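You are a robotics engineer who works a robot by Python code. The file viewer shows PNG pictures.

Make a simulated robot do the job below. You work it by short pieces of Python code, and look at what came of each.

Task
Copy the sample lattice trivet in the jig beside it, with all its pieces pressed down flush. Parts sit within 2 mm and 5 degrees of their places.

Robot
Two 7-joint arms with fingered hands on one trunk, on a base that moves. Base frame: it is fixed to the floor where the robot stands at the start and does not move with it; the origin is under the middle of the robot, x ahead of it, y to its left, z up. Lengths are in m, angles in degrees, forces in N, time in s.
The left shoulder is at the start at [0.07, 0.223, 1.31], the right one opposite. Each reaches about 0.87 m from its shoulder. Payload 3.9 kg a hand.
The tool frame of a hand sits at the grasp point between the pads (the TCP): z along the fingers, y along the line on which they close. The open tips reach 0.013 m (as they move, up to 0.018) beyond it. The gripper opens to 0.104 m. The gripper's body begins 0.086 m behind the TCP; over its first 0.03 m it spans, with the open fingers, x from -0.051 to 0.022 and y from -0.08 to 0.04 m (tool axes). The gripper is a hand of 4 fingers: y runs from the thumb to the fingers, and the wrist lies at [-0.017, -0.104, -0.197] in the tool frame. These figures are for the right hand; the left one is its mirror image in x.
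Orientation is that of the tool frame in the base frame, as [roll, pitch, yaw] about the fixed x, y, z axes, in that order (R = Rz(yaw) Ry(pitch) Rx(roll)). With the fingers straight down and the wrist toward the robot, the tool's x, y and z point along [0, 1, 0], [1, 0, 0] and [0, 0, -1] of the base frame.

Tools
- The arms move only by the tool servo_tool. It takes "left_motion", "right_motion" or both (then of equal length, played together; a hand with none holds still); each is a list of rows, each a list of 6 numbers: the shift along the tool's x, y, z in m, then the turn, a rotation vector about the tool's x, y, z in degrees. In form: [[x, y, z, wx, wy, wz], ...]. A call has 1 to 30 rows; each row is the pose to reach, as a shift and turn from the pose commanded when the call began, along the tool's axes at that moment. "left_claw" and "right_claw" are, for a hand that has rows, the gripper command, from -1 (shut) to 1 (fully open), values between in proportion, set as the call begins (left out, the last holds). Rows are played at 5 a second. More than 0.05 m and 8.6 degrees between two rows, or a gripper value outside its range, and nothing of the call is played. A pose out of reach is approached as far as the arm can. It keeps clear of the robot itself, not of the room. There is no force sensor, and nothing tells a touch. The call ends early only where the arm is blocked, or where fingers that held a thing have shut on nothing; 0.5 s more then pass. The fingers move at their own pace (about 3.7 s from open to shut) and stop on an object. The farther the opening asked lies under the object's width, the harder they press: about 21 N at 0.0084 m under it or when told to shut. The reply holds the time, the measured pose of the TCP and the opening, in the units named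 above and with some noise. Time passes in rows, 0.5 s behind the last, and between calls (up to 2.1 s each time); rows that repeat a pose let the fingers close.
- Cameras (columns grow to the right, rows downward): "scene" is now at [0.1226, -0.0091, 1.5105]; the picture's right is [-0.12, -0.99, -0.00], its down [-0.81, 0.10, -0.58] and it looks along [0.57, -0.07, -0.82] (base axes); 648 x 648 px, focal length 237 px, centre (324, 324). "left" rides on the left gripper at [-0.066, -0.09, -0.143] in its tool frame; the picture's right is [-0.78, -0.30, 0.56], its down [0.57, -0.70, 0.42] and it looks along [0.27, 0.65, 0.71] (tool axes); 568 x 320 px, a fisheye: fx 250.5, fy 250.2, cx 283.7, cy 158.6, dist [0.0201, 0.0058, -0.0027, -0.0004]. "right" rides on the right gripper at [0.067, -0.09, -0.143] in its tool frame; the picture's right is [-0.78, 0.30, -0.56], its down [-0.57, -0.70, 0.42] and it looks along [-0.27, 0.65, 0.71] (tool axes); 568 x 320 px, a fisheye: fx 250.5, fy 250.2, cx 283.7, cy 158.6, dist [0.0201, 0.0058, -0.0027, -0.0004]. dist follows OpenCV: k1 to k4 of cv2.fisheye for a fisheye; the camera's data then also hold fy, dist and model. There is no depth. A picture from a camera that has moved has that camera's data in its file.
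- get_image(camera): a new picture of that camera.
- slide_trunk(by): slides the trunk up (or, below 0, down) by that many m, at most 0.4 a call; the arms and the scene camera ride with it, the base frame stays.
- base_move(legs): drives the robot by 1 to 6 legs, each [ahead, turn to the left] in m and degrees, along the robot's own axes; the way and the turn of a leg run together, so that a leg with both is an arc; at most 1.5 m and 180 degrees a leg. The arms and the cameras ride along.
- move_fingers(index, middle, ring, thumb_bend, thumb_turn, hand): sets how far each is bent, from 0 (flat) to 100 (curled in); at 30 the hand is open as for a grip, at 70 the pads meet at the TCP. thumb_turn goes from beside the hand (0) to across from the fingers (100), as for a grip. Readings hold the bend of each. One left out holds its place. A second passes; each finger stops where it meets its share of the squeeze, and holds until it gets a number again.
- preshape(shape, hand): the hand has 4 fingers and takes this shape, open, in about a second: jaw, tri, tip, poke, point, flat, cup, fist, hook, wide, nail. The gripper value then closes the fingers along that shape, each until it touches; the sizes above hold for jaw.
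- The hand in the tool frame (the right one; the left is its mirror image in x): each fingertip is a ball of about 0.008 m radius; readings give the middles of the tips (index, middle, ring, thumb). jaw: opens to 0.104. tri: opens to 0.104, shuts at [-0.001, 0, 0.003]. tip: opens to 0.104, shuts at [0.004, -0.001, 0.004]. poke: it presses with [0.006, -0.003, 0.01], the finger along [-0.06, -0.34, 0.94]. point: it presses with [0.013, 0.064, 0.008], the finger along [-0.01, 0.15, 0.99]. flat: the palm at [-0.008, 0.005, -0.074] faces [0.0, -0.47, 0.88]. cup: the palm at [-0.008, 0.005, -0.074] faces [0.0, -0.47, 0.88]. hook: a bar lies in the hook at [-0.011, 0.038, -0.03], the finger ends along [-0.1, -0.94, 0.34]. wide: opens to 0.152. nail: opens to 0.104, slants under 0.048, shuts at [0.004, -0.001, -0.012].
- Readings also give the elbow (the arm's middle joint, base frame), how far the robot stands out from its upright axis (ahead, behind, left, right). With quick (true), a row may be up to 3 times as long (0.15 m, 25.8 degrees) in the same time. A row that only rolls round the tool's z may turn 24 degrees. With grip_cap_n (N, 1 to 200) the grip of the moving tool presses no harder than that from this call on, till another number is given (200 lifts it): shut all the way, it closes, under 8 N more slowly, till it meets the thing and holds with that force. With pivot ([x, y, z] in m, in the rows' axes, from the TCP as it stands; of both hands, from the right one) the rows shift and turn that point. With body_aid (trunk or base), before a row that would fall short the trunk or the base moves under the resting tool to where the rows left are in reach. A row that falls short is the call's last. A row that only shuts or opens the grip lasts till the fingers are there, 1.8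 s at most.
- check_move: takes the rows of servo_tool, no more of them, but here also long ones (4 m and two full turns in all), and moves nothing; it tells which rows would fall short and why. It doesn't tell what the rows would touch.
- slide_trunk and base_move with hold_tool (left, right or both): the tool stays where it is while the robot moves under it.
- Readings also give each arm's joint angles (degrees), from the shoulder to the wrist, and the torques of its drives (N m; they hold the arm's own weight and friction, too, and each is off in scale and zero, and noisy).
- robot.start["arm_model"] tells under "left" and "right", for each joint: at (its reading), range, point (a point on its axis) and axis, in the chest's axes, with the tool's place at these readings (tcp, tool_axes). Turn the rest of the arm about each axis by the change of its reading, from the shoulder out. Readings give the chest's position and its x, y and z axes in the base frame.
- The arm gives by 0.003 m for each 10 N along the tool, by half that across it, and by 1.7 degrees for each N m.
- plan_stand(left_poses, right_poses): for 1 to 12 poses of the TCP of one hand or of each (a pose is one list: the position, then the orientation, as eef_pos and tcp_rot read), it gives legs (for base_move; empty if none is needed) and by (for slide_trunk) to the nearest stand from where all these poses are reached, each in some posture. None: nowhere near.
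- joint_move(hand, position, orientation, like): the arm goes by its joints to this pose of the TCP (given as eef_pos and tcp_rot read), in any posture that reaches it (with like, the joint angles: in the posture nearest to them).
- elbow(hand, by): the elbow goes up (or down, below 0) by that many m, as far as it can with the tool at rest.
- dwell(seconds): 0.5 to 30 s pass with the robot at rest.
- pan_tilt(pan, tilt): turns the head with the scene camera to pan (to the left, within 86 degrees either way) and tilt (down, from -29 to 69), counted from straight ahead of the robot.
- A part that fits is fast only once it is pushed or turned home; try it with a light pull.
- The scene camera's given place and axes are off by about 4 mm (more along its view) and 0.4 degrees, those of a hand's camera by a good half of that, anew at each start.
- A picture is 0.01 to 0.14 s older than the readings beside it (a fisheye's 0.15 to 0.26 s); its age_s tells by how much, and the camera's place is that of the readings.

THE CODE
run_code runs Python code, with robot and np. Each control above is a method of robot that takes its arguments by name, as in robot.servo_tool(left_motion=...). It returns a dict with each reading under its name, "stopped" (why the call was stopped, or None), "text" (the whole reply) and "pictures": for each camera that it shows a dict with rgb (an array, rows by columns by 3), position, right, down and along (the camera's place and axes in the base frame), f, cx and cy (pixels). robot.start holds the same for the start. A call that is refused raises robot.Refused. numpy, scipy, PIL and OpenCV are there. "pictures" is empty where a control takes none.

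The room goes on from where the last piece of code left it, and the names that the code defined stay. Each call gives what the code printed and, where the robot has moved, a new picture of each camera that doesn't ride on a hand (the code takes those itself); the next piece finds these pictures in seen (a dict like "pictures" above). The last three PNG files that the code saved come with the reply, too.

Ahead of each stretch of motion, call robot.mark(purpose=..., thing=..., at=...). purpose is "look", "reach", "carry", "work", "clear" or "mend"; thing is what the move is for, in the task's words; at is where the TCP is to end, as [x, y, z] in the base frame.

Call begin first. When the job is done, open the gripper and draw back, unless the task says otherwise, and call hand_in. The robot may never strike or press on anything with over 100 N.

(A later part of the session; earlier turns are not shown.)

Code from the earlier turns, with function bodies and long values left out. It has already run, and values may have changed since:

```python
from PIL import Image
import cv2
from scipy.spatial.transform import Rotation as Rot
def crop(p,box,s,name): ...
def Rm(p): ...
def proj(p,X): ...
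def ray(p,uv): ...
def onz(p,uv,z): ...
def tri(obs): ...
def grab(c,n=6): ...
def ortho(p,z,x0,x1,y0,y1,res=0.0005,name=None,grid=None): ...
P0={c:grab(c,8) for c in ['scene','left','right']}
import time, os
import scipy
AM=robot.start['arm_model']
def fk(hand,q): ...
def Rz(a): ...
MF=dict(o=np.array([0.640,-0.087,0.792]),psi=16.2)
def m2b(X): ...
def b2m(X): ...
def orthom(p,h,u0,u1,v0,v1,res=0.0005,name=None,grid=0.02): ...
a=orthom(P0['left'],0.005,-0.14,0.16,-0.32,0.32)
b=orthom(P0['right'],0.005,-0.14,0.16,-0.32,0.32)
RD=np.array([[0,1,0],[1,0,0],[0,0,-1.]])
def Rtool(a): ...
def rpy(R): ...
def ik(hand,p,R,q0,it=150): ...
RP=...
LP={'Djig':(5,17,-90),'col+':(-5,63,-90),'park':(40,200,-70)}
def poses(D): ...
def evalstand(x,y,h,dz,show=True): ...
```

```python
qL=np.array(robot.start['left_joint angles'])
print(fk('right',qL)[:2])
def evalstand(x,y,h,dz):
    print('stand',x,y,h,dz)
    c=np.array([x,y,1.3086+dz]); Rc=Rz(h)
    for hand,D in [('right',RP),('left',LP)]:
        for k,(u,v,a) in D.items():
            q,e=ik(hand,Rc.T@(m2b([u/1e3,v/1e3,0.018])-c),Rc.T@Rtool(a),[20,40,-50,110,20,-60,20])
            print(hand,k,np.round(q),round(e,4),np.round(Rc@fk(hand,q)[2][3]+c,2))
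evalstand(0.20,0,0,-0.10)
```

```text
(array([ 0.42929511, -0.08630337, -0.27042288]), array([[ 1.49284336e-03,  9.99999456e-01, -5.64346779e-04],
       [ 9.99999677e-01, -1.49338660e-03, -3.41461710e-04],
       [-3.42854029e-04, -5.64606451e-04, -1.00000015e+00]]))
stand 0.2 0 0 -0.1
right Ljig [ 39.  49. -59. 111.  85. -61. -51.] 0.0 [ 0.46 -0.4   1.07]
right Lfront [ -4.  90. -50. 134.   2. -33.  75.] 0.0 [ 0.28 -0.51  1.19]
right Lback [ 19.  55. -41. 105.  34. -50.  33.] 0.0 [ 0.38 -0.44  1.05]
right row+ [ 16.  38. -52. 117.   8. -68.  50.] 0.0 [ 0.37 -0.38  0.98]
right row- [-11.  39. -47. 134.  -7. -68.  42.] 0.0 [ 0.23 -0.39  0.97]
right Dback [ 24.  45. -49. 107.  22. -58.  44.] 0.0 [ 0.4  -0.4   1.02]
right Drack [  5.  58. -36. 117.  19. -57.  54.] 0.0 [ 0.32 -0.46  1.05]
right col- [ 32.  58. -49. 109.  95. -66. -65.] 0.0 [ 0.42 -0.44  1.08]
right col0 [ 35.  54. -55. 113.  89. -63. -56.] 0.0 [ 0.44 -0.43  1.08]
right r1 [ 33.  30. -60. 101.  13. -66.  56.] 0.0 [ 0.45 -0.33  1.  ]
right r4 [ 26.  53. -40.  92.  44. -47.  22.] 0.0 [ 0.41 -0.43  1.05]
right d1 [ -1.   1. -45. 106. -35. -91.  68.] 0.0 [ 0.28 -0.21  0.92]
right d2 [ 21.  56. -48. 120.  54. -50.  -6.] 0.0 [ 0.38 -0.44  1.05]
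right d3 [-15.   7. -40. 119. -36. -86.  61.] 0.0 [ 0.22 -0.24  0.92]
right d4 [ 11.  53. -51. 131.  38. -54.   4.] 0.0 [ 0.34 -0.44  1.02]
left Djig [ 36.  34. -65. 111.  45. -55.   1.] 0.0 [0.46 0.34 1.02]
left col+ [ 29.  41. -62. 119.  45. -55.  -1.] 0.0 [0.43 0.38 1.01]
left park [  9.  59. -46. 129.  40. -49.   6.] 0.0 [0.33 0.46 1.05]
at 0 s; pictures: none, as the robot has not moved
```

```python
evalstand(0.15,0,0,-0.10)
evalstand(0.16,-0.011,-8,-0.10)
```

```text
stand 0.15 0 0 -0.1
right Ljig [ 43.  43. -57. 100.  89. -65. -57.] 0.0 [ 0.43 -0.38  1.07]
right Lfront [ -4.  77. -40. 129.  19. -40.  54.] 0.0 [ 0.23 -0.5   1.13]
right Lback [ 27.  50. -42.  94.  39. -50.  28.] 0.0 [ 0.36 -0.42  1.04]
right row+ [ 25.  38. -54. 109.  15. -64.  51.] 0.0 [ 0.36 -0.37  1.  ]
right row- [ -1.  40. -46. 128.   1. -68.  44.] 0.0 [ 0.24 -0.39  0.97]
right Dback [ 31.  41. -49.  97.  27. -56.  40.] 0.0 [ 0.39 -0.38  1.03]
right Drack [ 14.  55. -38. 107.  23. -56.  50.] 0.0 [ 0.31 -0.44  1.04]
right col- [ 38.  52. -49.  97.  97. -70. -70.] 0.0 [ 0.4  -0.42  1.08]
right col0 [ 40.  49. -54. 101.  93. -66. -61.] 0.0 [ 0.41 -0.4   1.07]
right r1 [ 40.  28. -60.  91.  19. -62.  54.] 0.0 [ 0.43 -0.31  1.02]
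right r4 [ 34.  46. -41.  79.  48. -47.  15.] 0.0 [ 0.4  -0.4   1.05]
right d1 [  9.   3. -43.  99. -27. -92.  71.] 0.0 [ 0.29 -0.22  0.93]
right d2 [ 29.  53. -50. 110.  61. -49. -10.] 0.0 [ 0.37 -0.43  1.06]
right d3 [ -5.   7. -37. 112. -30. -87.  62.] 0.0 [ 0.22 -0.24  0.92]
right d4 [ 20.  51. -52. 123.  45. -52.   1.] 0.0 [ 0.33 -0.43  1.03]
left Djig [ 41.  32. -64. 102.  53. -53.  -4.] 0.0 [0.43 0.33 1.03]
left col+ [ 36.  39. -61. 111.  53. -53.  -6.] 0.0 [0.41 0.37 1.03]
left park [ 17.  56. -47. 121.  47. -49.   3.] 0.0 [0.32 0.45 1.05]
stand 0.16 -0.011 -8 -0.1
right Ljig [ 49.  32. -62.  93.  89. -66. -57.] 0.0 [ 0.42 -0.37  1.06]
right Lfront [  3.  61. -41. 127.  23. -50.  38.] 0.0 [ 0.2  -0.49  1.05]
right Lback [ 35.  40. -49.  89.  37. -51.  26.] 0.0 [ 0.36 -0.42  1.04]
right row+ [ 33.  30. -62. 103.  15. -64.  50.] 0.0 [ 0.36 -0.37  1.  ]
right row- [  7.  33. -54. 124.   1. -70.  41.] 0.0 [ 0.23 -0.38  0.96]
right Dback [ 38.  32. -56.  91.  27. -56.  39.] 0.0 [ 0.38 -0.38  1.02]
right Drack [ 24.  46. -46. 103.  22. -59.  48.] 0.0 [ 0.31 -0.44  1.02]
right col- [ 46.  42. -56.  92.  96. -71. -69.] 0.0 [ 0.4  -0.42  1.08]
right col0 [ 47.  38. -60.  95.  92. -68. -62.] 0.0 [ 0.41 -0.4   1.07]
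right r1 [ 48.  19. -69.  84.  22. -60.  55.] 0.0 [ 0.43 -0.31  1.03]
right r4 [ 42.  36. -47.  73.  47. -48.  13.] 0.0 [ 0.4  -0.4   1.05]
right d1 [ 17.   2. -53.  93. -22. -93.  76.] 0.0 [ 0.3  -0.24  0.94]
right d2 [ 37.  43. -57. 105.  60. -51. -11.] 0.0 [ 0.36 -0.42  1.04]
right d3 [  1.   5. -45. 107. -29. -88.  64.] 0.0 [ 0.22 -0.25  0.92]
right d4 [ 28.  43. -59. 118.  45. -54.   0.] 0.0 [ 0.33 -0.43  1.02]
left Djig [ 32.  43. -58. 112.  49. -52.  -1.] 0.0 [0.45 0.34 1.03]
left col+ [ 25.  49. -54. 120.  49. -52.  -3.] 0.0 [0.42 0.37 1.03]
left park [  4.  69. -40. 128.  45. -42.   9.] 0.0 [0.34 0.45 1.09]
at 0 s; pictures: none, as the robot has not moved
```

```python
import pickle
SH={}   # all shots
for c in P0: SH['0'+c[0]]=dict(P0[c],cam=c)
def shot(tag,cams=('left','right'),n=6):
    for c in cams: SH[tag+c[0]]=dict(grab(c,n),cam=c)
LAST={}
def note(r,show=True):
    LAST.update({k:v for k,v in r.items() if k!='pictures'})
    if show:
        print('t',r.get('time_s'),'stopped',r['stopped'])
        for h in ['left','right']:
            print(h,'mat',np.round(b2m(r[h+'_eef_pos'])*1e3,1),r[h+'_tcp_rot'],r[h+'_grip_width'],'q',r[h+'_joint angles'])
    return r
robot.mark(purpose='reach',thing='the loose strips at the jig',at=[0.59,0.086,0.94])
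r=note(robot.base_move(legs=[[0.16,0]]))
shot('1',('left','right','scene'))
r=note(robot.slide_trunk(by=-0.10))
print(r['text'])
shot('2',('left','right','scene'))
crop(SH['2l'],(0,0,568,320),2.4,'a.png');crop(SH['2r'],(0,0,568,320),2.4,'b.png')
```

```text
t 1.9 stopped None
left mat [ -0.4 179.1 244.4] [-179.9, 0.0, 90.0] 0.1036 q [-0.4, 6.9, -38.5, 134.7, -17.9, -100.1, 32.1]
right mat [-104.2 -211.4  315.9] [-179.9, -0.1, 89.9] 0.1037 q [3.9, 146.7, -34.0, 143.8, 25.8, -10.8, 109.5]
t 3.6 stopped None
left mat [ -1.7 180.  147.3] [180.0, 0.0, 90.0] 0.1036 q [-0.3, 6.8, -38.5, 134.8, -17.9, -100.2, 32.0]
right mat [-106.6 -209.3  219.4] [-180.0, 0.0, 89.9] 0.1037 q [4.0, 146.8, -34.0, 143.9, 26.0, -10.7, 109.4]
time_s: 3.6
left_eef_pos: [0.5881, 0.0854, 0.9393]
left_tcp_rot: [180.0, 0.0, 90.0]
left_grip_width: 0.1036
left_shape: jaw
left_bend: [30.0, 30.0, 30.0, 30.0, 98.0]
left_fingertips: [[-0.0124, 0.0599, 0.0029], [0.0104, 0.0608, 0.0037], [0.0352, 0.0599, -0.0004], [-0.0007, -0.0609, 0.0006]]
left_joint angles: [-0.3, 6.8, -38.5, 134.8, -17.9, -100.2, 32.0]
left_joint torques: [6.12, -2.76, 0.72, 7.28, -0.84, 0.76, 0.05]
left_elbow: [0.2514, 0.2394, 0.9199]
right_eef_pos: [0.596, -0.3177, 1.0114]
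right_tcp_rot: [-180.0, 0.0, 89.9]
right_grip_width: 0.1037
right_shape: jaw
right_bend: [30.0, 30.0, 30.0, 30.0, 98.0]
right_fingertips: [[0.0115, 0.0589, 0.0019], [-0.0112, 0.0596, 0.0043], [-0.0358, 0.0602, -0.0003], [-0.0002, -0.0602, 0.001]]
right_joint angles: [4.0, 146.8, -34.0, 143.9, 26.0, -10.7, 109.4]
right_joint torques: [5.45, 7.32, 3.61, -3.77, -0.13, -0.23, 0.03]
right_elbow: [0.2414, -0.3937, 1.4437]
trunk travel left (down, up): [-0.662, 0.278]
robot x, y, heading: [0.1576, -0.002, 0.1]
stands out: [0.516, 0.235, 0.316, 0.47]
chest position: [0.1596, 0.0007, 1.2092]
chest axes: [[1.0, -0.0021, 0.0001], [0.0021, 1.0, -0.0002], [-0.0001, 0.0002, 1.0]]
head pan, tilt: [-7.1, 54.8]
at 4 s; pictures: scene, a.png, b.png
```

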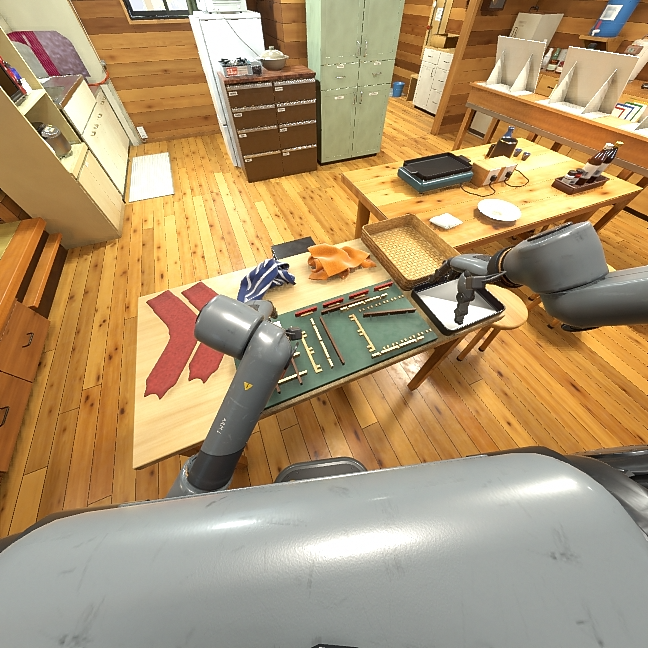

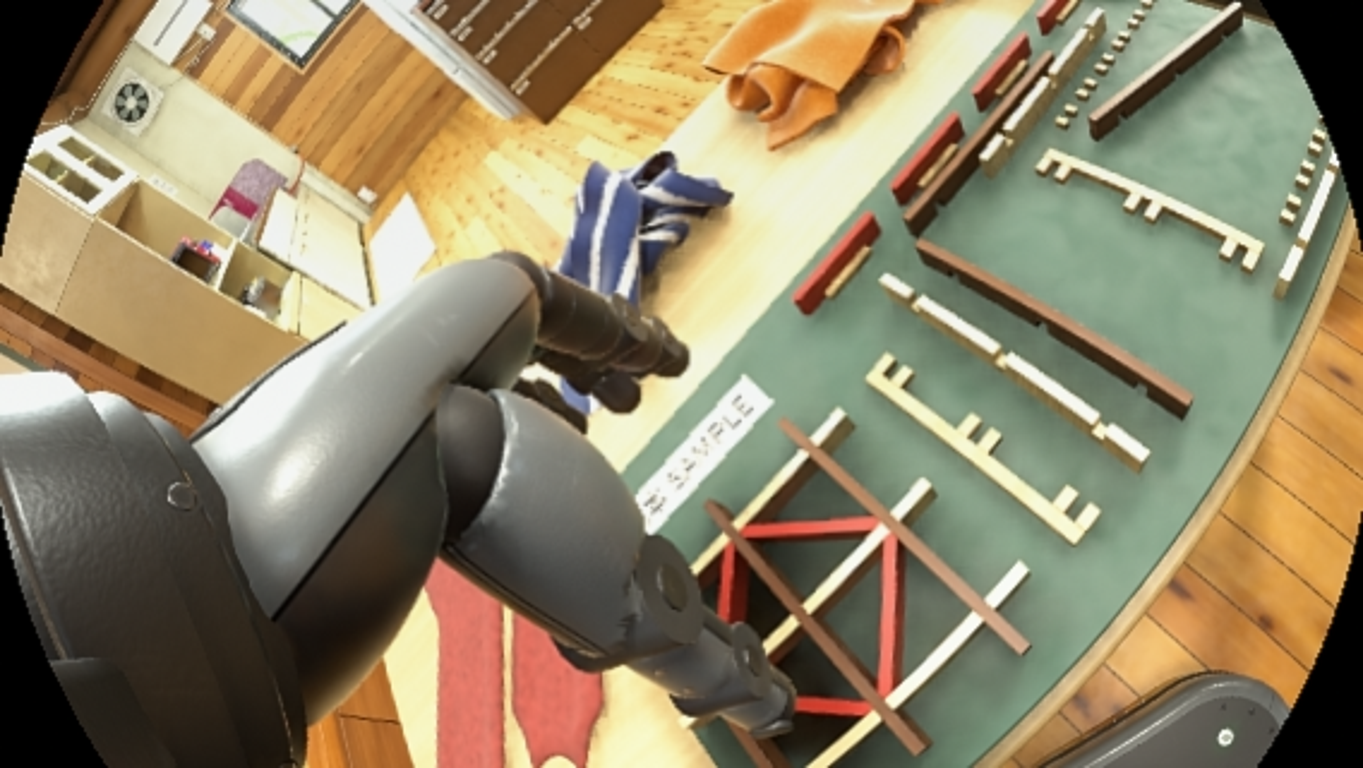

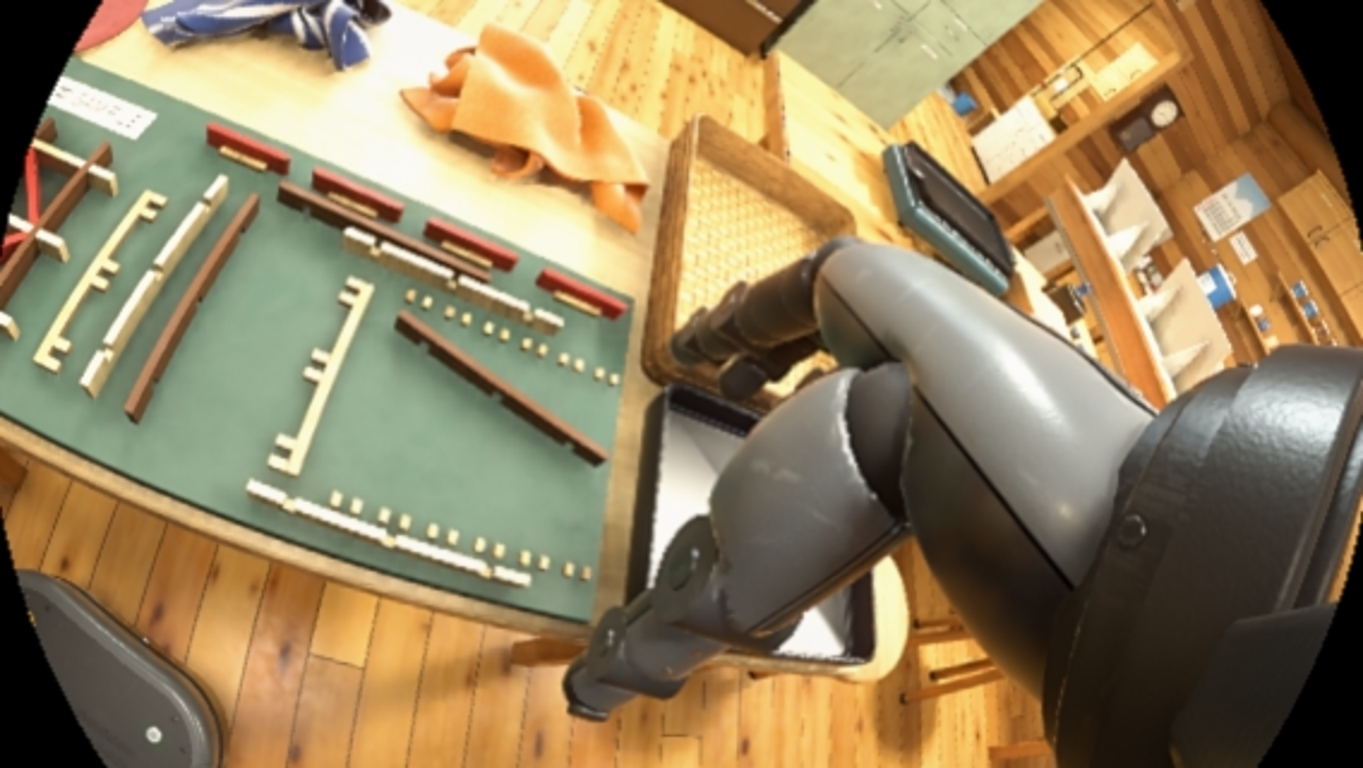

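```python
shot('3',('left','right','scene'),8)
for c in 'lrs': print(SH['2'+c]['position'],SH['3'+c]['position'],SH['2'+c]['along'],SH['3'+c]['along'],np.abs(SH['2'+c]['rgb']-SH['3'+c]['rgb']).mean())
crop(SH['3l'],(350,80,510,240),7,'a.png')
crop(SH['3l'],(280,160,440,320),7,'b.png')
crop(SH['3r'],(75,40,275,200),6,'c.png')
```

```text
[0.4983 0.0202 1.083 ] [0.4983 0.0202 1.083 ] [ 0.6496  0.2633 -0.7132] [ 0.6496  0.2633 -0.7132] 1.9787735
[ 0.5054 -0.2526  1.1537] [ 0.5054 -0.2526  1.1537] [ 0.6484 -0.2643 -0.714 ] [ 0.6484 -0.2643 -0.714 ] 2.3255463
[ 0.2807 -0.0092  1.4104] [ 0.2807 -0.0092  1.4104] [ 0.5722 -0.0724 -0.8169] [ 0.5722 -0.0724 -0.8169] 0.3332285
at 4 s; pictures: a.png, b.png, c.png
```

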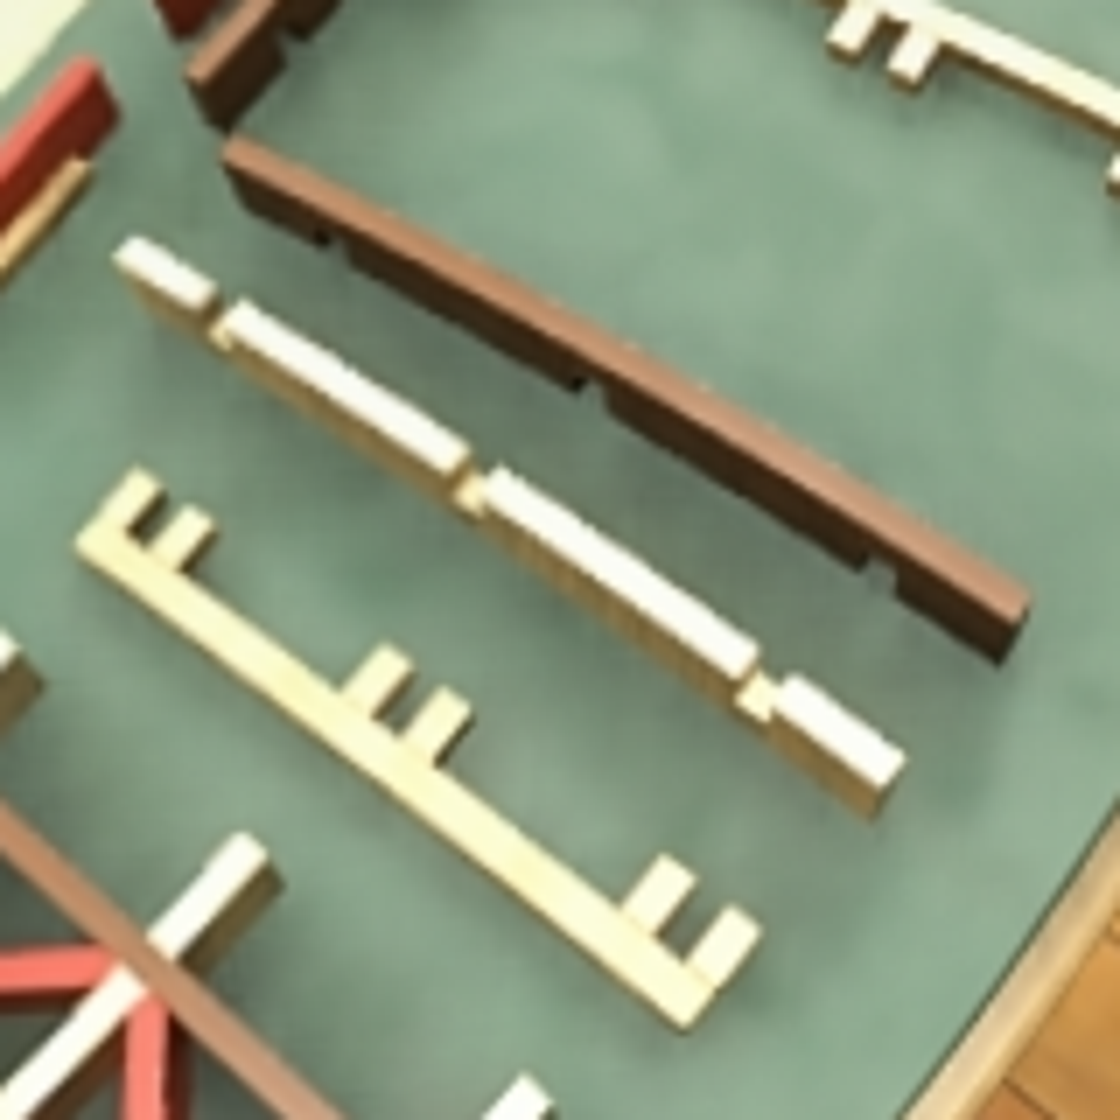

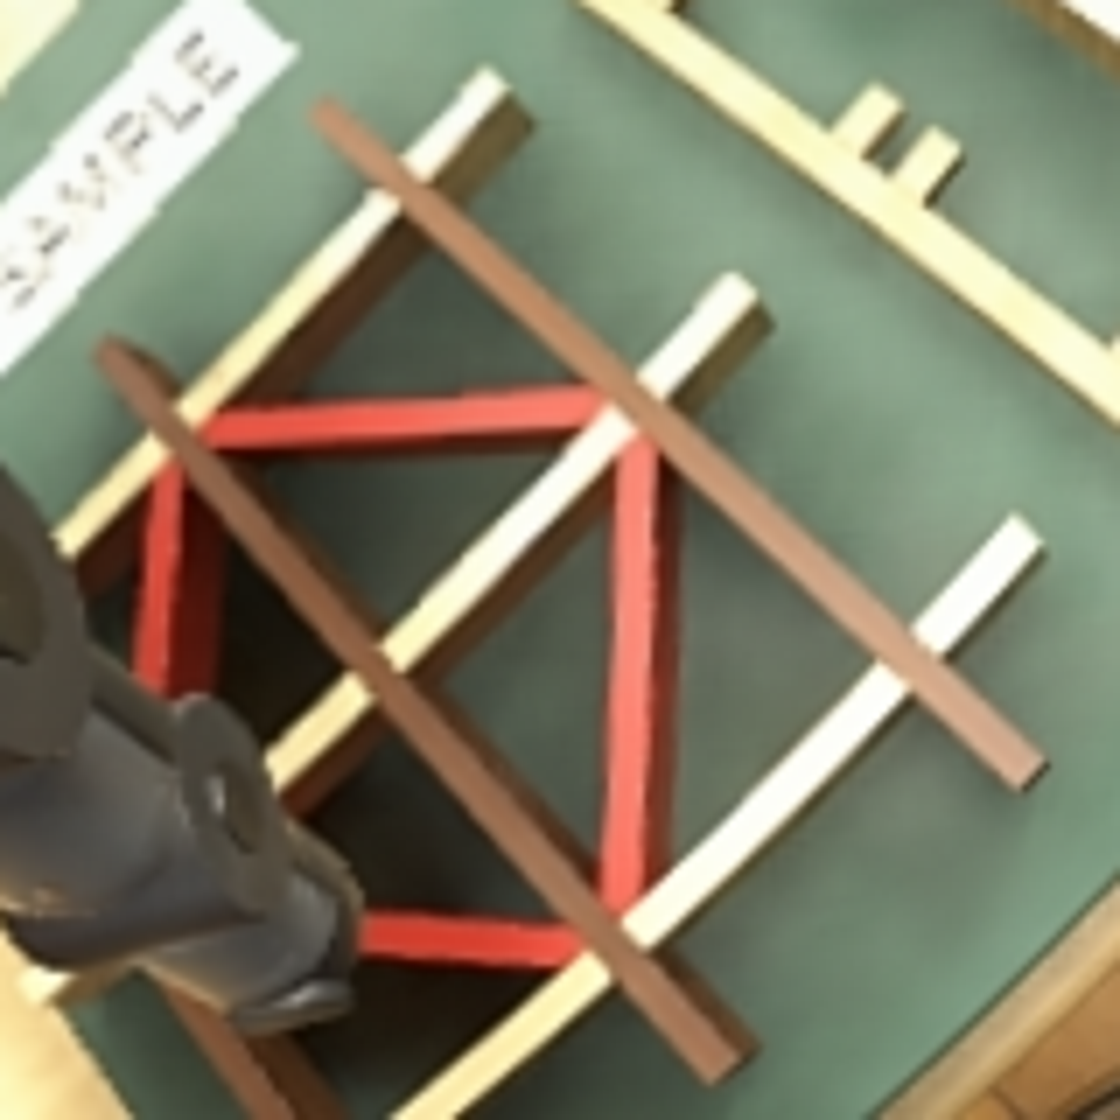

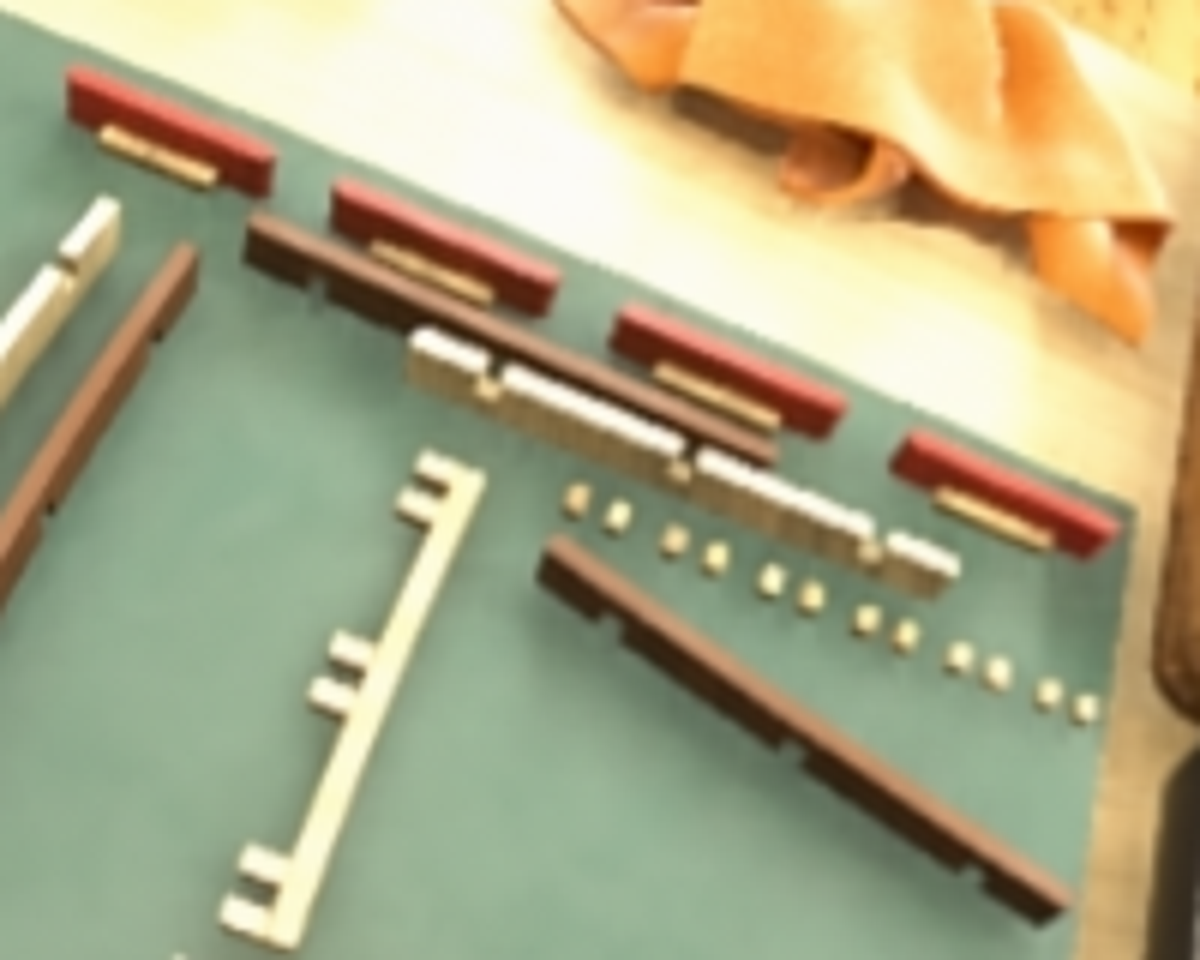

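```python
from scipy.ndimage import map_coordinates, gaussian_filter
import scipy.sparse as sp
DIM=dict(z0=2.,H=18.,W=6.,L=170.,P=60.,nw=6.6,RL=75.6,RW=6.,RH=18.,jh=5.,js=7.,jt=6.,jin=85.6,jb=8.,jl=11.)
KIND={'sample':'sample','jig':'jig','Ljig':'L','Lfront':'L','Lback':'L','Djig':'D','Dback':'D','Drack':'D','r1':'R','r2':'R','r3':'R','r4':'R'}
POSE={'sample':[-3,204.5,0,0,0,0],'jig':[-3,3,0,0,0,0],'Ljig':[10,48,0,-1.5,0,0],'Djig':[6,16,0,0,0,0],'Lfront':[-93,-152,0,89,0,0],'Lback':[94,-140,0,90,0,0],'Dback':[109,-79,0,89.5,0,0],'Drack':[26,-195,0,74,0,0],'r1':[134,48,0,90,0,0],'r2':[134,-46,0,90,0,0],'r3':[134,-141,0,90,0,0],'r4':[134,-237,0,90,0,0]}
POSE={k:np.array(v,float) for k,v in POSE.items()}
CAL={c:np.zeros(7) for c in ['left','right','scene']}  # t(mm, cam axes), r(deg), bloom(px)
IMC={}
def box(x0,x1,y0,y1,z0,z1,m): return (np.array([[x0,y0],[x1,y0],[x1,y1],[x0,y1]],float),z0,z1,m)
def prisms(kind,d):
    L,W,H,P_,nw=d['L']/2,d['W']/2,d['H'],d['P'],d['nw']/2
    segs=[(-L,-P_-nw),(-P_+nw,-nw),(nw,P_-nw),(P_+nw,L)]
    def red(): 
        l,w=d['RL']/2,d['RW']/2; return np.array([[-l,0],[-l+w,-w],[l-w,-w],[l,0],[l-w,w],[-l+w,w]])
    if kind=='L': return [box(-L,L,-W,W,0,H/2,1)]+[box(a,b,-W,W,H/2,H,1) for a,b in segs]
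    if kind=='D': return [box(-L,L,-W,W,H/2,H,2)]+[box(a,b,-W,W,0,H/2,2) for a,b in segs]
    if kind=='R': return [(red(),0,d['RH'],3)]
    if kind=='sample':
        o=[box(-L,L,k*P_-W,k*P_+W,0,H+0.01,2) for k in (-1,0,1)]+[box(k*P_-W,k*P_+W,-L,L,0,H,1) for k in (-1,0,1)]
        for a in (-1,1):
            for b in (-1,1): o.append((red()@Rz(-45*a*b)[:2,:2].T+[a*P_/2,b*P_/2],0,d['RH'],3))
        return o
    if kind=='jig':
        o=[]; s=d['js']/2; t=d['jt']
        for g in (-1,1):
            y=sorted([g*d['jin'],g*(d['jin']+d['jb'])]); o.append(box(-P_-s-t,P_+s+t,y[0],y[1],0,d['jh'],4))
            y=sorted([g*d['jin'],g*(d['jin']-d['jl'])])
            for k in (-1,0,1):
                o.append(box(k*P_+s,k*P_+s+t,y[0],y[1],0,d['jh'],4)); o.append(box(k*P_-s-t,k*P_-s,y[0],y[1],0,d['jh'],4))
        return o
def edges(kind,d):
    E=[]
    for poly,z0,z1,m in prisms(kind,d):
        n=len(poly); a=np.c_[poly,np.full(n,z0)]; b=np.c_[poly,np.full(n,z1)]
        E+= [np.stack([b,np.roll(b,-1,0)],1),np.stack([a,np.roll(a,-1,0)],1),np.stack([a,b],1)]
    return np.concatenate(E)
def objT(q,d): return Rot.from_euler('xyz',[q[5],q[4],q[3]],degrees=True).as_matrix(), np.array([q[0],q[1],q[2]+d['z0']])
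def camm(tag,cal=None,imc=None):
    # corrected camera in mat frame, mm
    p=SH[tag]; c=CAL[p['cam']] if cal is None else cal; e=IMC.get(tag,np.zeros(6)) if imc is None else imc
    if '_R' not in p:
        U,_,Vt=np.linalg.svd(Rm(p)); p['_R']=U@Vt@Rz(MF['psi']); p['_p']=b2m(p['position'])*1e3
    R=p['_R']; pos=p['_p']+(c[:3]+e[:3])@R; R2=Rot.from_rotvec(np.radians(c[3:6]+e[3:6])).as_matrix().T@R
    q={k:p[k] for k in ('f','fy','cx','cy','dist','model','rgb') if k in p}; q.update(position=pos,right=R2[0],down=R2[1],along=R2[2]); return q
def rays(p,uv):
    x=(uv[:,0]-p['cx'])/p['f']; y=(uv[:,1]-p['cy'])/p.get('fy',p['f'])
    if p.get('model')=='fisheye':
        td=np.hypot(x,y)+1e-12; th=td.copy(); k=p['dist']
        for _ in range(10): th=td/(1+k[0]*th**2+k[1]*th**4+k[2]*th**6+k[3]*th**8)
        d=np.c_[x/td*np.sin(th),y/td*np.sin(th),np.cos(th)]
    else:
        d=np.c_[x,y,np.ones_like(x)]; d/=np.linalg.norm(d,axis=1)[:,None]
    return d@Rm(p)
def kind(n): return KIND[n.split('@')[0]]
def cast(o,D,names,d):
    t=np.where(D[:,2]<-1e-6,(d['z0']-o[2])/np.minimum(D[:,2],-1e-6),1e9); cls=np.zeros(len(D),int); N=np.tile([0,0,1.],(len(D),1))
    for n in names:
        R,T=objT(POSE[n],d); ol=(o-T)@R; Dl=D@R
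        for poly,z0,z1,m in prisms(kind(n),d):
            e=np.roll(poly,-1,0)-poly; nn=np.c_[e[:,1],-e[:,0],np.zeros(len(e))]; nn/=np.linalg.norm(nn,axis=1)[:,None]
            off=np.r_[(nn[:,:2]*poly).sum(1),z1,-z0]; nn=np.vstack([nn,[0,0,1],[0,0,-1]])
            den=Dl@nn.T; den[np.abs(den)<1e-12]=1e-12; tt=(off-nn@ol)/den
            tn=np.where(den<0,tt,-1e9); f=tn.argmax(1); tn=tn.max(1); tf=np.where(den>0,tt,1e9).min(1)
            h=(tn<tf)&(tn>0)&(tn<t); t[h]=tn[h]; cls[h]=m*2+(f[h]!=len(poly)); N[h]=nn[f[h]]@R.T
    return t,cls,N
COL=np.array([[115,145,120],[0,0,0],[252,248,225],[150,125,75],[165,115,85],[65,42,25],[215,85,75],[120,35,25],[252,245,195],[125,105,60]],float)
HM=np.array([(0,150),(40,150),(80,172),(140,125),(180,104),(212,99),(235,110),(270,120),(293,143),(290,160),(272,175),(250,178),(268,200),(275,218),(292,228),(298,250),(320,258),(336,285),(334,310),(310,314),(280,298),(235,282),(183,240),(170,275),(130,310),(130,320),(0,320)])
MASK={}; OBJS={}
def getmask(tag):
    p=SH[tag]; h,w=p['rgb'].shape[:2]; m=np.zeros((h,w),np.uint8)
    if p['cam']!='scene':
        yy,xx=np.mgrid[:h,:w]; m[np.hypot(xx-p['cx'],yy-p['cy'])>278]=1
        poly=np.array(p.get('hm',HM)).copy()
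        if p['cam']=='right': poly[:,0]=567-poly[:,0]
        cv2.fillPoly(m,[poly.astype(np.int32)],1)
    for poly in MASK.get(tag,[]): cv2.fillPoly(m,[np.array(poly,np.int32)],1)
    m[:3]=1;m[-3:]=1;m[:,:3]=1;m[:,-3:]=1
    return m
def measure(tag,rng=2.0,step=1.5,sep=1.8):
    p=camm(tag); names=OBJS[tag]; d=DIM; m=getmask(tag); h,w=m.shape
    on=[];ei=[];tt=[];X=[];Tn=[]
    for i,n in enumerate(names):
        R,T=objT(POSE[n],d); E=edges(kind(n),d)@R.T+T; uv=proj(p,E); ln=np.linalg.norm(uv[:,1]-uv[:,0],axis=1)
        for j in np.where(ln>3.2)[0]:
            k=max(1,int((ln[j]-2.5)/step)); t=0.5+(np.arange(k)-(k-1)/2)*step/ln[j]
            on+= [i]*k; ei+=[j]*k; tt.append(t); X.append(E[j,0]+t[:,None]*(E[j,1]-E[j,0])); v=E[j,1]-E[j,0]; Tn.append(np.tile(v/np.linalg.norm(v),(k,1)))
    on=np.array(on);ei=np.array(ei);tt=np.concatenate(tt);X=np.concatenate(X);Tn=np.concatenate(Tn)
    uv=proj(p,X); ok=(uv[:,0]>0)&(uv[:,0]<w-1)&(uv[:,1]>0)&(uv[:,1]<h-1); ok[ok]=m[np.round(uv[ok,1]).astype(int),np.round(uv[ok,0]).astype(int)]==0
    on,ei,tt,X,Tn,uv=[a[ok] for a in (on,ei,tt,X,Tn,uv)]
    D=X-p['position']; dist=np.linalg.norm(D,axis=1); t,_,_=cast(p['position'],D/dist[:,None],names,d); ok=t>dist-0.4
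    on,ei,tt,X,Tn,uv=[a[ok] for a in (on,ei,tt,X,Tn,uv)]
    tg=proj(p,X+0.1*Tn)-uv; tg/=np.linalg.norm(tg,axis=1)[:,None]; nr=np.c_[-tg[:,1],tg[:,0]]
    n=len(uv); _,cl,_=cast(p['position'],rays(p,np.concatenate([uv+s*nr for s in (-sep,-0.3,0.3,sep)])),names,d); cl=cl.reshape(4,n)
    ok=(cl[1]!=cl[2]); vis=uv[ok]; ok&=(cl[0]==cl[1])&(cl[2]==cl[3])
    on,ei,tt,X,uv,nr,tg=[a[ok] for a in (on,ei,tt,X,uv,nr,tg)]; cl=cl[:,ok]
    dc=COL[cl[2]]-COL[cl[1]]; mag=np.linalg.norm(dc,axis=1); dc/=mag[:,None]
    s=np.arange(-rng-0.75,rng+0.76,0.25); pts=uv[:,None]+s[None,:,None]*nr[:,None]
    if '_c' not in SH[tag]:
        from scipy.ndimage import spline_filter
        SH[tag]['_c']=[spline_filter(gaussian_filter(p['rgb'][...,k].astype(float),0.5)) for k in range(3)]
    pr=sum(map_coordinates(SH[tag]['_c'][k],[pts[...,1],pts[...,0]],prefilter=False,mode='nearest')*dc[:,k,None] for k in range(3))
    g=pr[:,4:]-pr[:,:-4]; sg=s[2:-2]; k=(g*np.exp(-0.5*(sg/(1.5*rng))**2))[:,1:-1].argmax(1)+1; I=np.arange(len(k))
    for _ in range(2):
        k=np.clip(k+(g[I,k+1]>g[I,k]).astype(int)-(g[I,k-1]>g[I,k]).astype(int),1,len(sg)-2)
    a,b,c=g[I,k-1],g[I,k],g[I,k+1]; ok=(b>=a)&(b>=c)&(b>10)
    off=sg[k]+0.25*0.5*(a-c)/np.minimum(a-2*b+c,-1e-6)
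    wt=np.clip(b/60,0.2,1)*np.where(X[:,2]<d['z0']+0.5,0.5,1)
    bl=-dc.sum(1)/3**.5*np.clip(b/100,0,1.5)
    return dict(on=on[ok],ei=ei[ok],t=tt[ok],uv=(uv+off[:,None]*nr)[ok],nr=nr[ok],w=wt[ok],bl=bl[ok],vis=vis,off=off[ok])
DIM0=dict(DIM); IMSIG=np.array([.15,.15,.15,.02,.02,.02])
def fit(tags,objs,dims=(),cams=(),imc=False,rngs=(2,1.5,1),prior=None,verbose=True):
    # objs: {name: dof list}
    keys=[('d',k,0) for k in dims]+[('o',n,i) for n,f in objs.items() for i in f]+[('c',c,i) for c in cams for i in range(7)]+([('i',t,i) for t in tags for i in range(6)] if imc else [])
    for t in tags: IMC.setdefault(t,np.zeros(6))
    def get(k): return DIM[k[1]] if k[0]=='d' else {'o':POSE,'c':CAL,'i':IMC}[k[0]][k[1]][k[2]]
    def add(k,v):
        if k[0]=='d': DIM[k[1]]+=v
        else: {'o':POSE,'c':CAL,'i':IMC}[k[0]][k[1]][k[2]]+=v
    x0=np.array([DIM0[k[1]] if k[0]=='d' else get(k) if k[0]=='o' else 0 for k in keys])
    sig=np.array([3 if k[0]=='d' else ((prior or {}).get(k[1],[10]*6)[k[2]]) if k[0]=='o' else ([2.5,2.5,3.5,.3,.3,.3,.5][k[2]]*(1.8 if k[1]=='scene' else 1)) if k[0]=='c' else IMSIG[k[2]]*float(imc) for k in keys])
    def res(t,M,EE):
        X=np.zeros((len(M['t']),3))
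        for i,n in enumerate(OBJS[t]):
            s=M['on']==i
            if not s.any(): continue
            R,T=objT(POSE[n],DIM); E=EE[kind(n)][M['ei'][s]]; X[s]=(E[:,0]+M['t'][s,None]*(E[:,1]-E[:,0]))@R.T+T
        return ((proj(camm(t),X)-M['uv'])*M['nr']).sum(1)+CAL[SH[t]['cam']][6]*M['bl']
    allE=lambda:{k:edges(k,DIM) for k in set(KIND.values())}
    for rg in rngs:
        Ms={t:measure(t,rg) for t in tags}; EE=allE(); r0={t:res(t,Ms[t],EE) for t in tags}
        J={t:np.zeros((len(r0[t]),len(keys))) for t in tags}
        for j,k in enumerate(keys):
            add(k,0.01); E2=allE() if k[0]=='d' else EE
            for t in tags:
                if k[0]=='d' or (k[0]=='o' and k[1] in OBJS[t]) or (k[0]=='c' and SH[t]['cam']==k[1]) or (k[0]=='i' and k[1]==t): J[t][:,j]=(res(t,Ms[t],E2)-r0[t])/0.01
            add(k,-0.01)
        Jf=np.vstack([J[t] for t in tags]); r=np.concatenate([r0[t] for t in tags]); w0=np.concatenate([Ms[t]['w'] for t in tags])/0.6
        x=np.array([get(k) for k in keys]); dx=np.zeros(len(keys))
        for it in range(8):
            e=r+Jf@dx; w=w0**2/(1+(e/(0.25*rg*(2 if it<3 else 1)))**2)
            A=Jf.T@(Jf*w[:,None])+np.diag(1/sig**2); dx=-np.linalg.solve(A,Jf.T@(w*r)+(x-x0)/sig**2)
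        for k,v in zip(keys,dx): add(k,v)
    sd=dict(zip(keys,np.sqrt(np.diag(np.linalg.inv(A)))))
    if verbose:
        print({t:(len(r0[t]),round(float(np.median(np.abs(r0[t]+J[t]@dx))),2)) for t in tags})
        if dims: print({k:(round(float(DIM[k]),2),round(float(sd[('d',k,0)]),2)) for k in dims})
        for n,f in objs.items(): print(n,np.round(POSE[n],2),'sd',np.round([sd[('o',n,i)] for i in f],2))
        for c in cams: print(c,np.round(CAL[c],2),'sd',np.round([sd[('c',c,i)] for i in range(7)],2))
        if imc and verbose>1:
            for t in tags: print(t,np.round(IMC[t],2))
    return Ms
def overlay(tag,name,bx=None,s=4):
    M=measure(tag,1.5); p=SH[tag]
    if bx is None:
        lo=np.maximum(M['vis'].min(0)-8,0).astype(int); hi=(M['vis'].max(0)+8).astype(int); bx=(lo[0],lo[1],hi[0],hi[1])
    im=np.array(crop(p,bx,s,name))
    for u in M['vis']:
        c=((u+0.5-bx[:2])*s-0.5); cv2.circle(im,(int(c[0]*16),int(c[1]*16)),12,(0,60,255),-1,cv2.LINE_AA,4)
    Image.fromarray(im).save(name)
np.set_printoptions(suppress=True,linewidth=160)
CUR=list(POSE.keys())
T0=['0l','0r','1l','1r','3l','3r']
for t in T0: OBJS[t]=list(CUR)
t0=time.time()
fit(T0,{n:[0,1,3] for n in CUR},dims=['z0'],cams=['left','right'],rngs=(3.5,3,2.5,2))
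print(time.time()-t0)
overlay('3l','a.png');overlay('3r','b.png')
```

```text
{'0l': (1667, 0.33), '0r': (1359, 0.21), '1l': (2066, 0.38), '1r': (1505, 0.32), '3l': (2416, 0.26), '3r': (1584, 0.21)}
{'z0': (0.66, 1.72)}
sample [ -3.47 208.53   0.     0.26   0.     0.  ] sd [1.67 1.54 0.05]
jig [-2.09  6.94  0.    0.3   0.    0.  ] sd [1.66 1.54 0.06]
Ljig [ 8.71 51.31  0.   -1.38  0.    0.  ] sd [1.68 1.54 0.06]
Djig [ 4.95 19.82  0.    0.09  0.    0.  ] sd [1.71 1.54 0.07]
Lfront [ -91.46 -148.31    0.     89.2     0.      0.  ] sd [1.66 1.58 0.08]
Lback [  93.51 -136.24    0.     90.18    0.      0.  ] sd [1.66 1.58 0.1 ]
Dback [107.17 -74.46   0.    88.79   0.     0.  ] sd [1.66 1.65 0.1 ]
Drack [  26.52 -192.49    0.     74.49    0.      0.  ] sd [1.66 1.64 0.1 ]
r1 [133.17  53.21   0.    89.96   0.     0.  ] sd [1.66 1.57 0.34]
r2 [133.28 -42.68   0.    90.04   0.     0.  ] sd [1.66 1.57 0.35]
r3 [ 133.5  -137.96    0.     90.08    0.      0.  ] sd [1.66 1.58 0.37]
r4 [ 133.72 -232.91    0.     90.37    0.      0.  ] sd [1.67 1.63 0.53]
left [ 1.9   2.78  2.4  -0.01 -0.48  0.01  0.16] sd [1.54 1.53 1.84 0.02 0.02 0.03 0.01]
right [ 4.12 -3.35  4.9  -0.34 -0.97 -0.43  0.25] sd [1.55 1.53 1.84 0.03 0.03 0.03 0.01]
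3.4596471786499023
at 4 s; pictures: a.png, b.png
```

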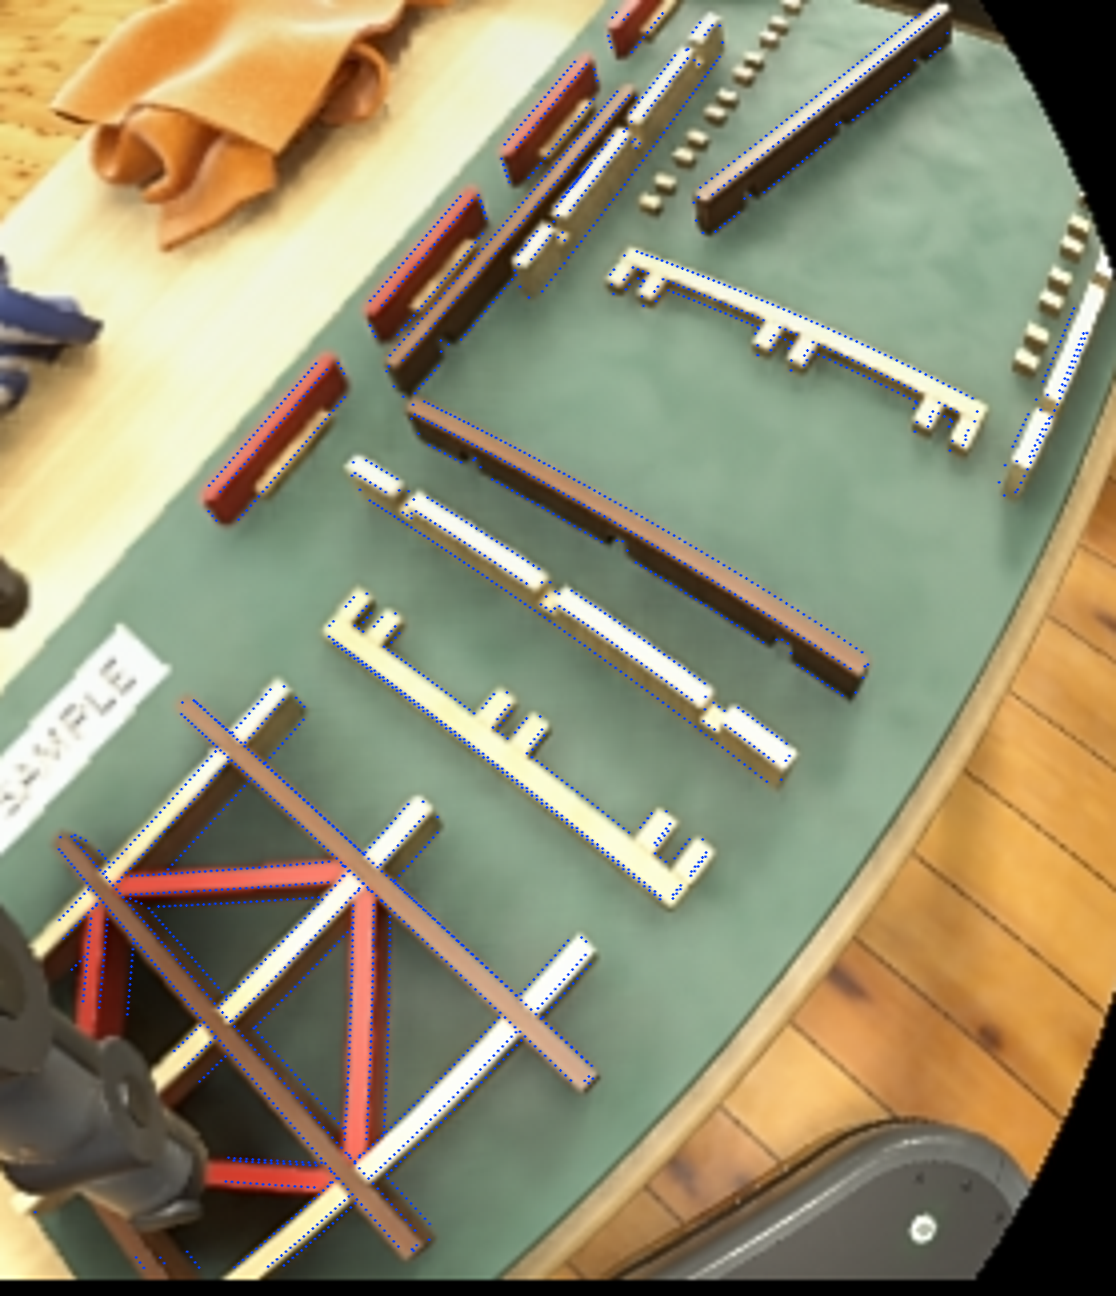

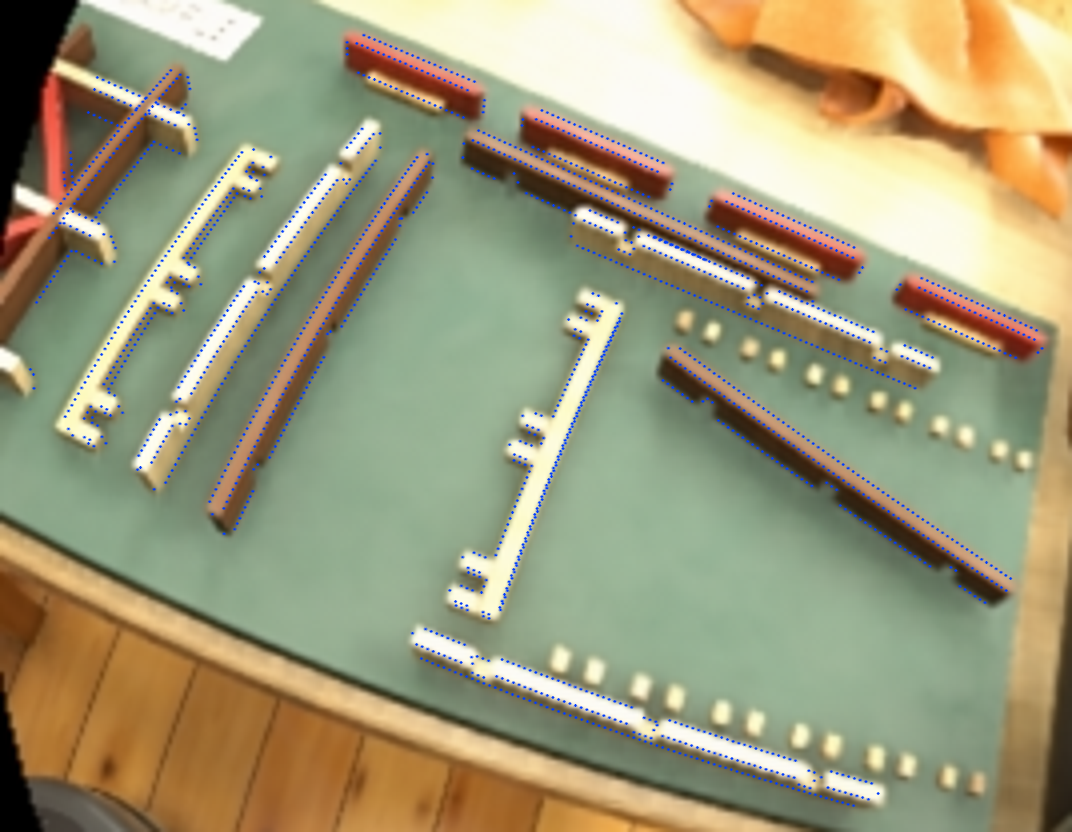

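```python
ALLD=['z0','H','W','L','nw','RL','RW','RH','jh','js','jt','jin','jb','jl']
Ms=fit(T0,{n:[0,1,3] for n in CUR},dims=ALLD+['P'],cams=['left','right'],imc=5,rngs=(2,1.5,1.5,1,1),verbose=2)
# compare camera pose to tcp reading
def tcp_from_cam(p,cam):
    s=1 if cam=='right' else -1
    return p['position']
for c in ['left','right']:
    for t,rr in [('0',robot.start),('3',LAST)]:
        p=SH[t+c[0]]; R=Rot.from_euler('xyz',rr[c+'_tcp_rot'],degrees=True).as_matrix()
        print(c,t,np.round((p['position']-rr[c+'_eef_pos'])@R*1e3,2),np.round(Rot.from_matrix(Rm(p)@R).as_rotvec(degrees=True),2))
```

```text
{'0l': (1689, 0.12), '0r': (1441, 0.09), '1l': (1989, 0.1), '1r': (1460, 0.09), '3l': (2378, 0.09), '3r': (1518, 0.08)}
{'z0': (4.05, 1.92), 'H': (17.61, 0.19), 'W': (6.11, 0.07), 'L': (170.2, 0.63), 'nw': (6.28, 0.4), 'RL': (75.0, 0.41), 'RW': (6.34, 0.11), 'RH': (17.93, 0.24), 'jh': (5.37, 0.25), 'js': (6.88, 0.29), 'jt': (6.43, 0.22), 'jin': (85.52, 0.28), 'jb': (7.25, 0.13), 'jl': (11.4, 0.17), 'P': (60.07, 0.2)}
sample [ -3.99 206.13   0.     0.08   0.     0.  ] sd [1.83 1.74 0.17]
jig [-3.63  5.94  0.    0.09  0.    0.  ] sd [1.73 1.6  0.17]
Ljig [ 7.94 49.87  0.   -1.36  0.    0.  ] sd [1.76 1.61 0.17]
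Djig [ 4.76 18.63  0.    0.1   0.    0.  ] sd [1.77 1.6  0.18]
Lfront [ -92.94 -148.84    0.     88.9     0.      0.  ] sd [1.74 1.66 0.18]
Lback [  91.76 -136.72    0.     90.1     0.      0.  ] sd [1.85 1.78 0.19]
Dback [105.42 -76.22   0.    88.77   0.     0.  ] sd [1.84 1.79 0.19]
Drack [  24.84 -192.56    0.     74.29    0.      0.  ] sd [1.83 1.83 0.19]
r1 [130.93  51.46   0.    89.98   0.     0.  ] sd [1.88 1.74 0.38]
r2 [131.01 -43.41   0.    90.05   0.     0.  ] sd [1.88 1.74 0.39]
r3 [ 131.2  -138.15    0.     89.94    0.      0.  ] sd [1.91 1.8  0.41]
r4 [ 131.27 -233.14    0.     89.93    0.      0.  ] sd [1.99 1.95 0.55]
left [ 0.53  0.57  2.41 -0.06 -0.16 -0.03  0.13] sd [1.68 1.63 1.93 0.12 0.11 0.13 0.02]
right [-0.44 -0.93  0.53 -0.19 -0.21 -0.14  0.21] sd [1.7  1.63 1.98 0.12 0.1  0.14 0.02]
0l [-0.47 -0.64  0.39  0.01 -0.04 -0.09]
0r [-0.19 -0.03 -0.29  0.02 -0.03  0.03]
1l [-0.73  1.01 -1.25  0.03  0.03  0.11]
1r [-0.02  0.74 -1.01 -0.02 -0.03 -0.04]
3l [ 1.25 -0.33  0.98 -0.05 -0.01 -0.03]
3r [ 0.17 -0.79  1.33 -0.02  0.03 -0.01]
left 0 [ -65.94  -89.42 -141.4 ] [ 36.01  46.98 139.66]
left 3 [ -65.2  -89.8 -143.7] [ 35.96  47.08 139.65]
right 0 [  64.1   -87.74 -143.24] [  36.1   -46.81 -139.82]
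right 3 [  64.94  -90.71 -142.3 ] [  35.89  -47.06 -139.79]
at 4 s; pictures: none, as the robot has not moved
```

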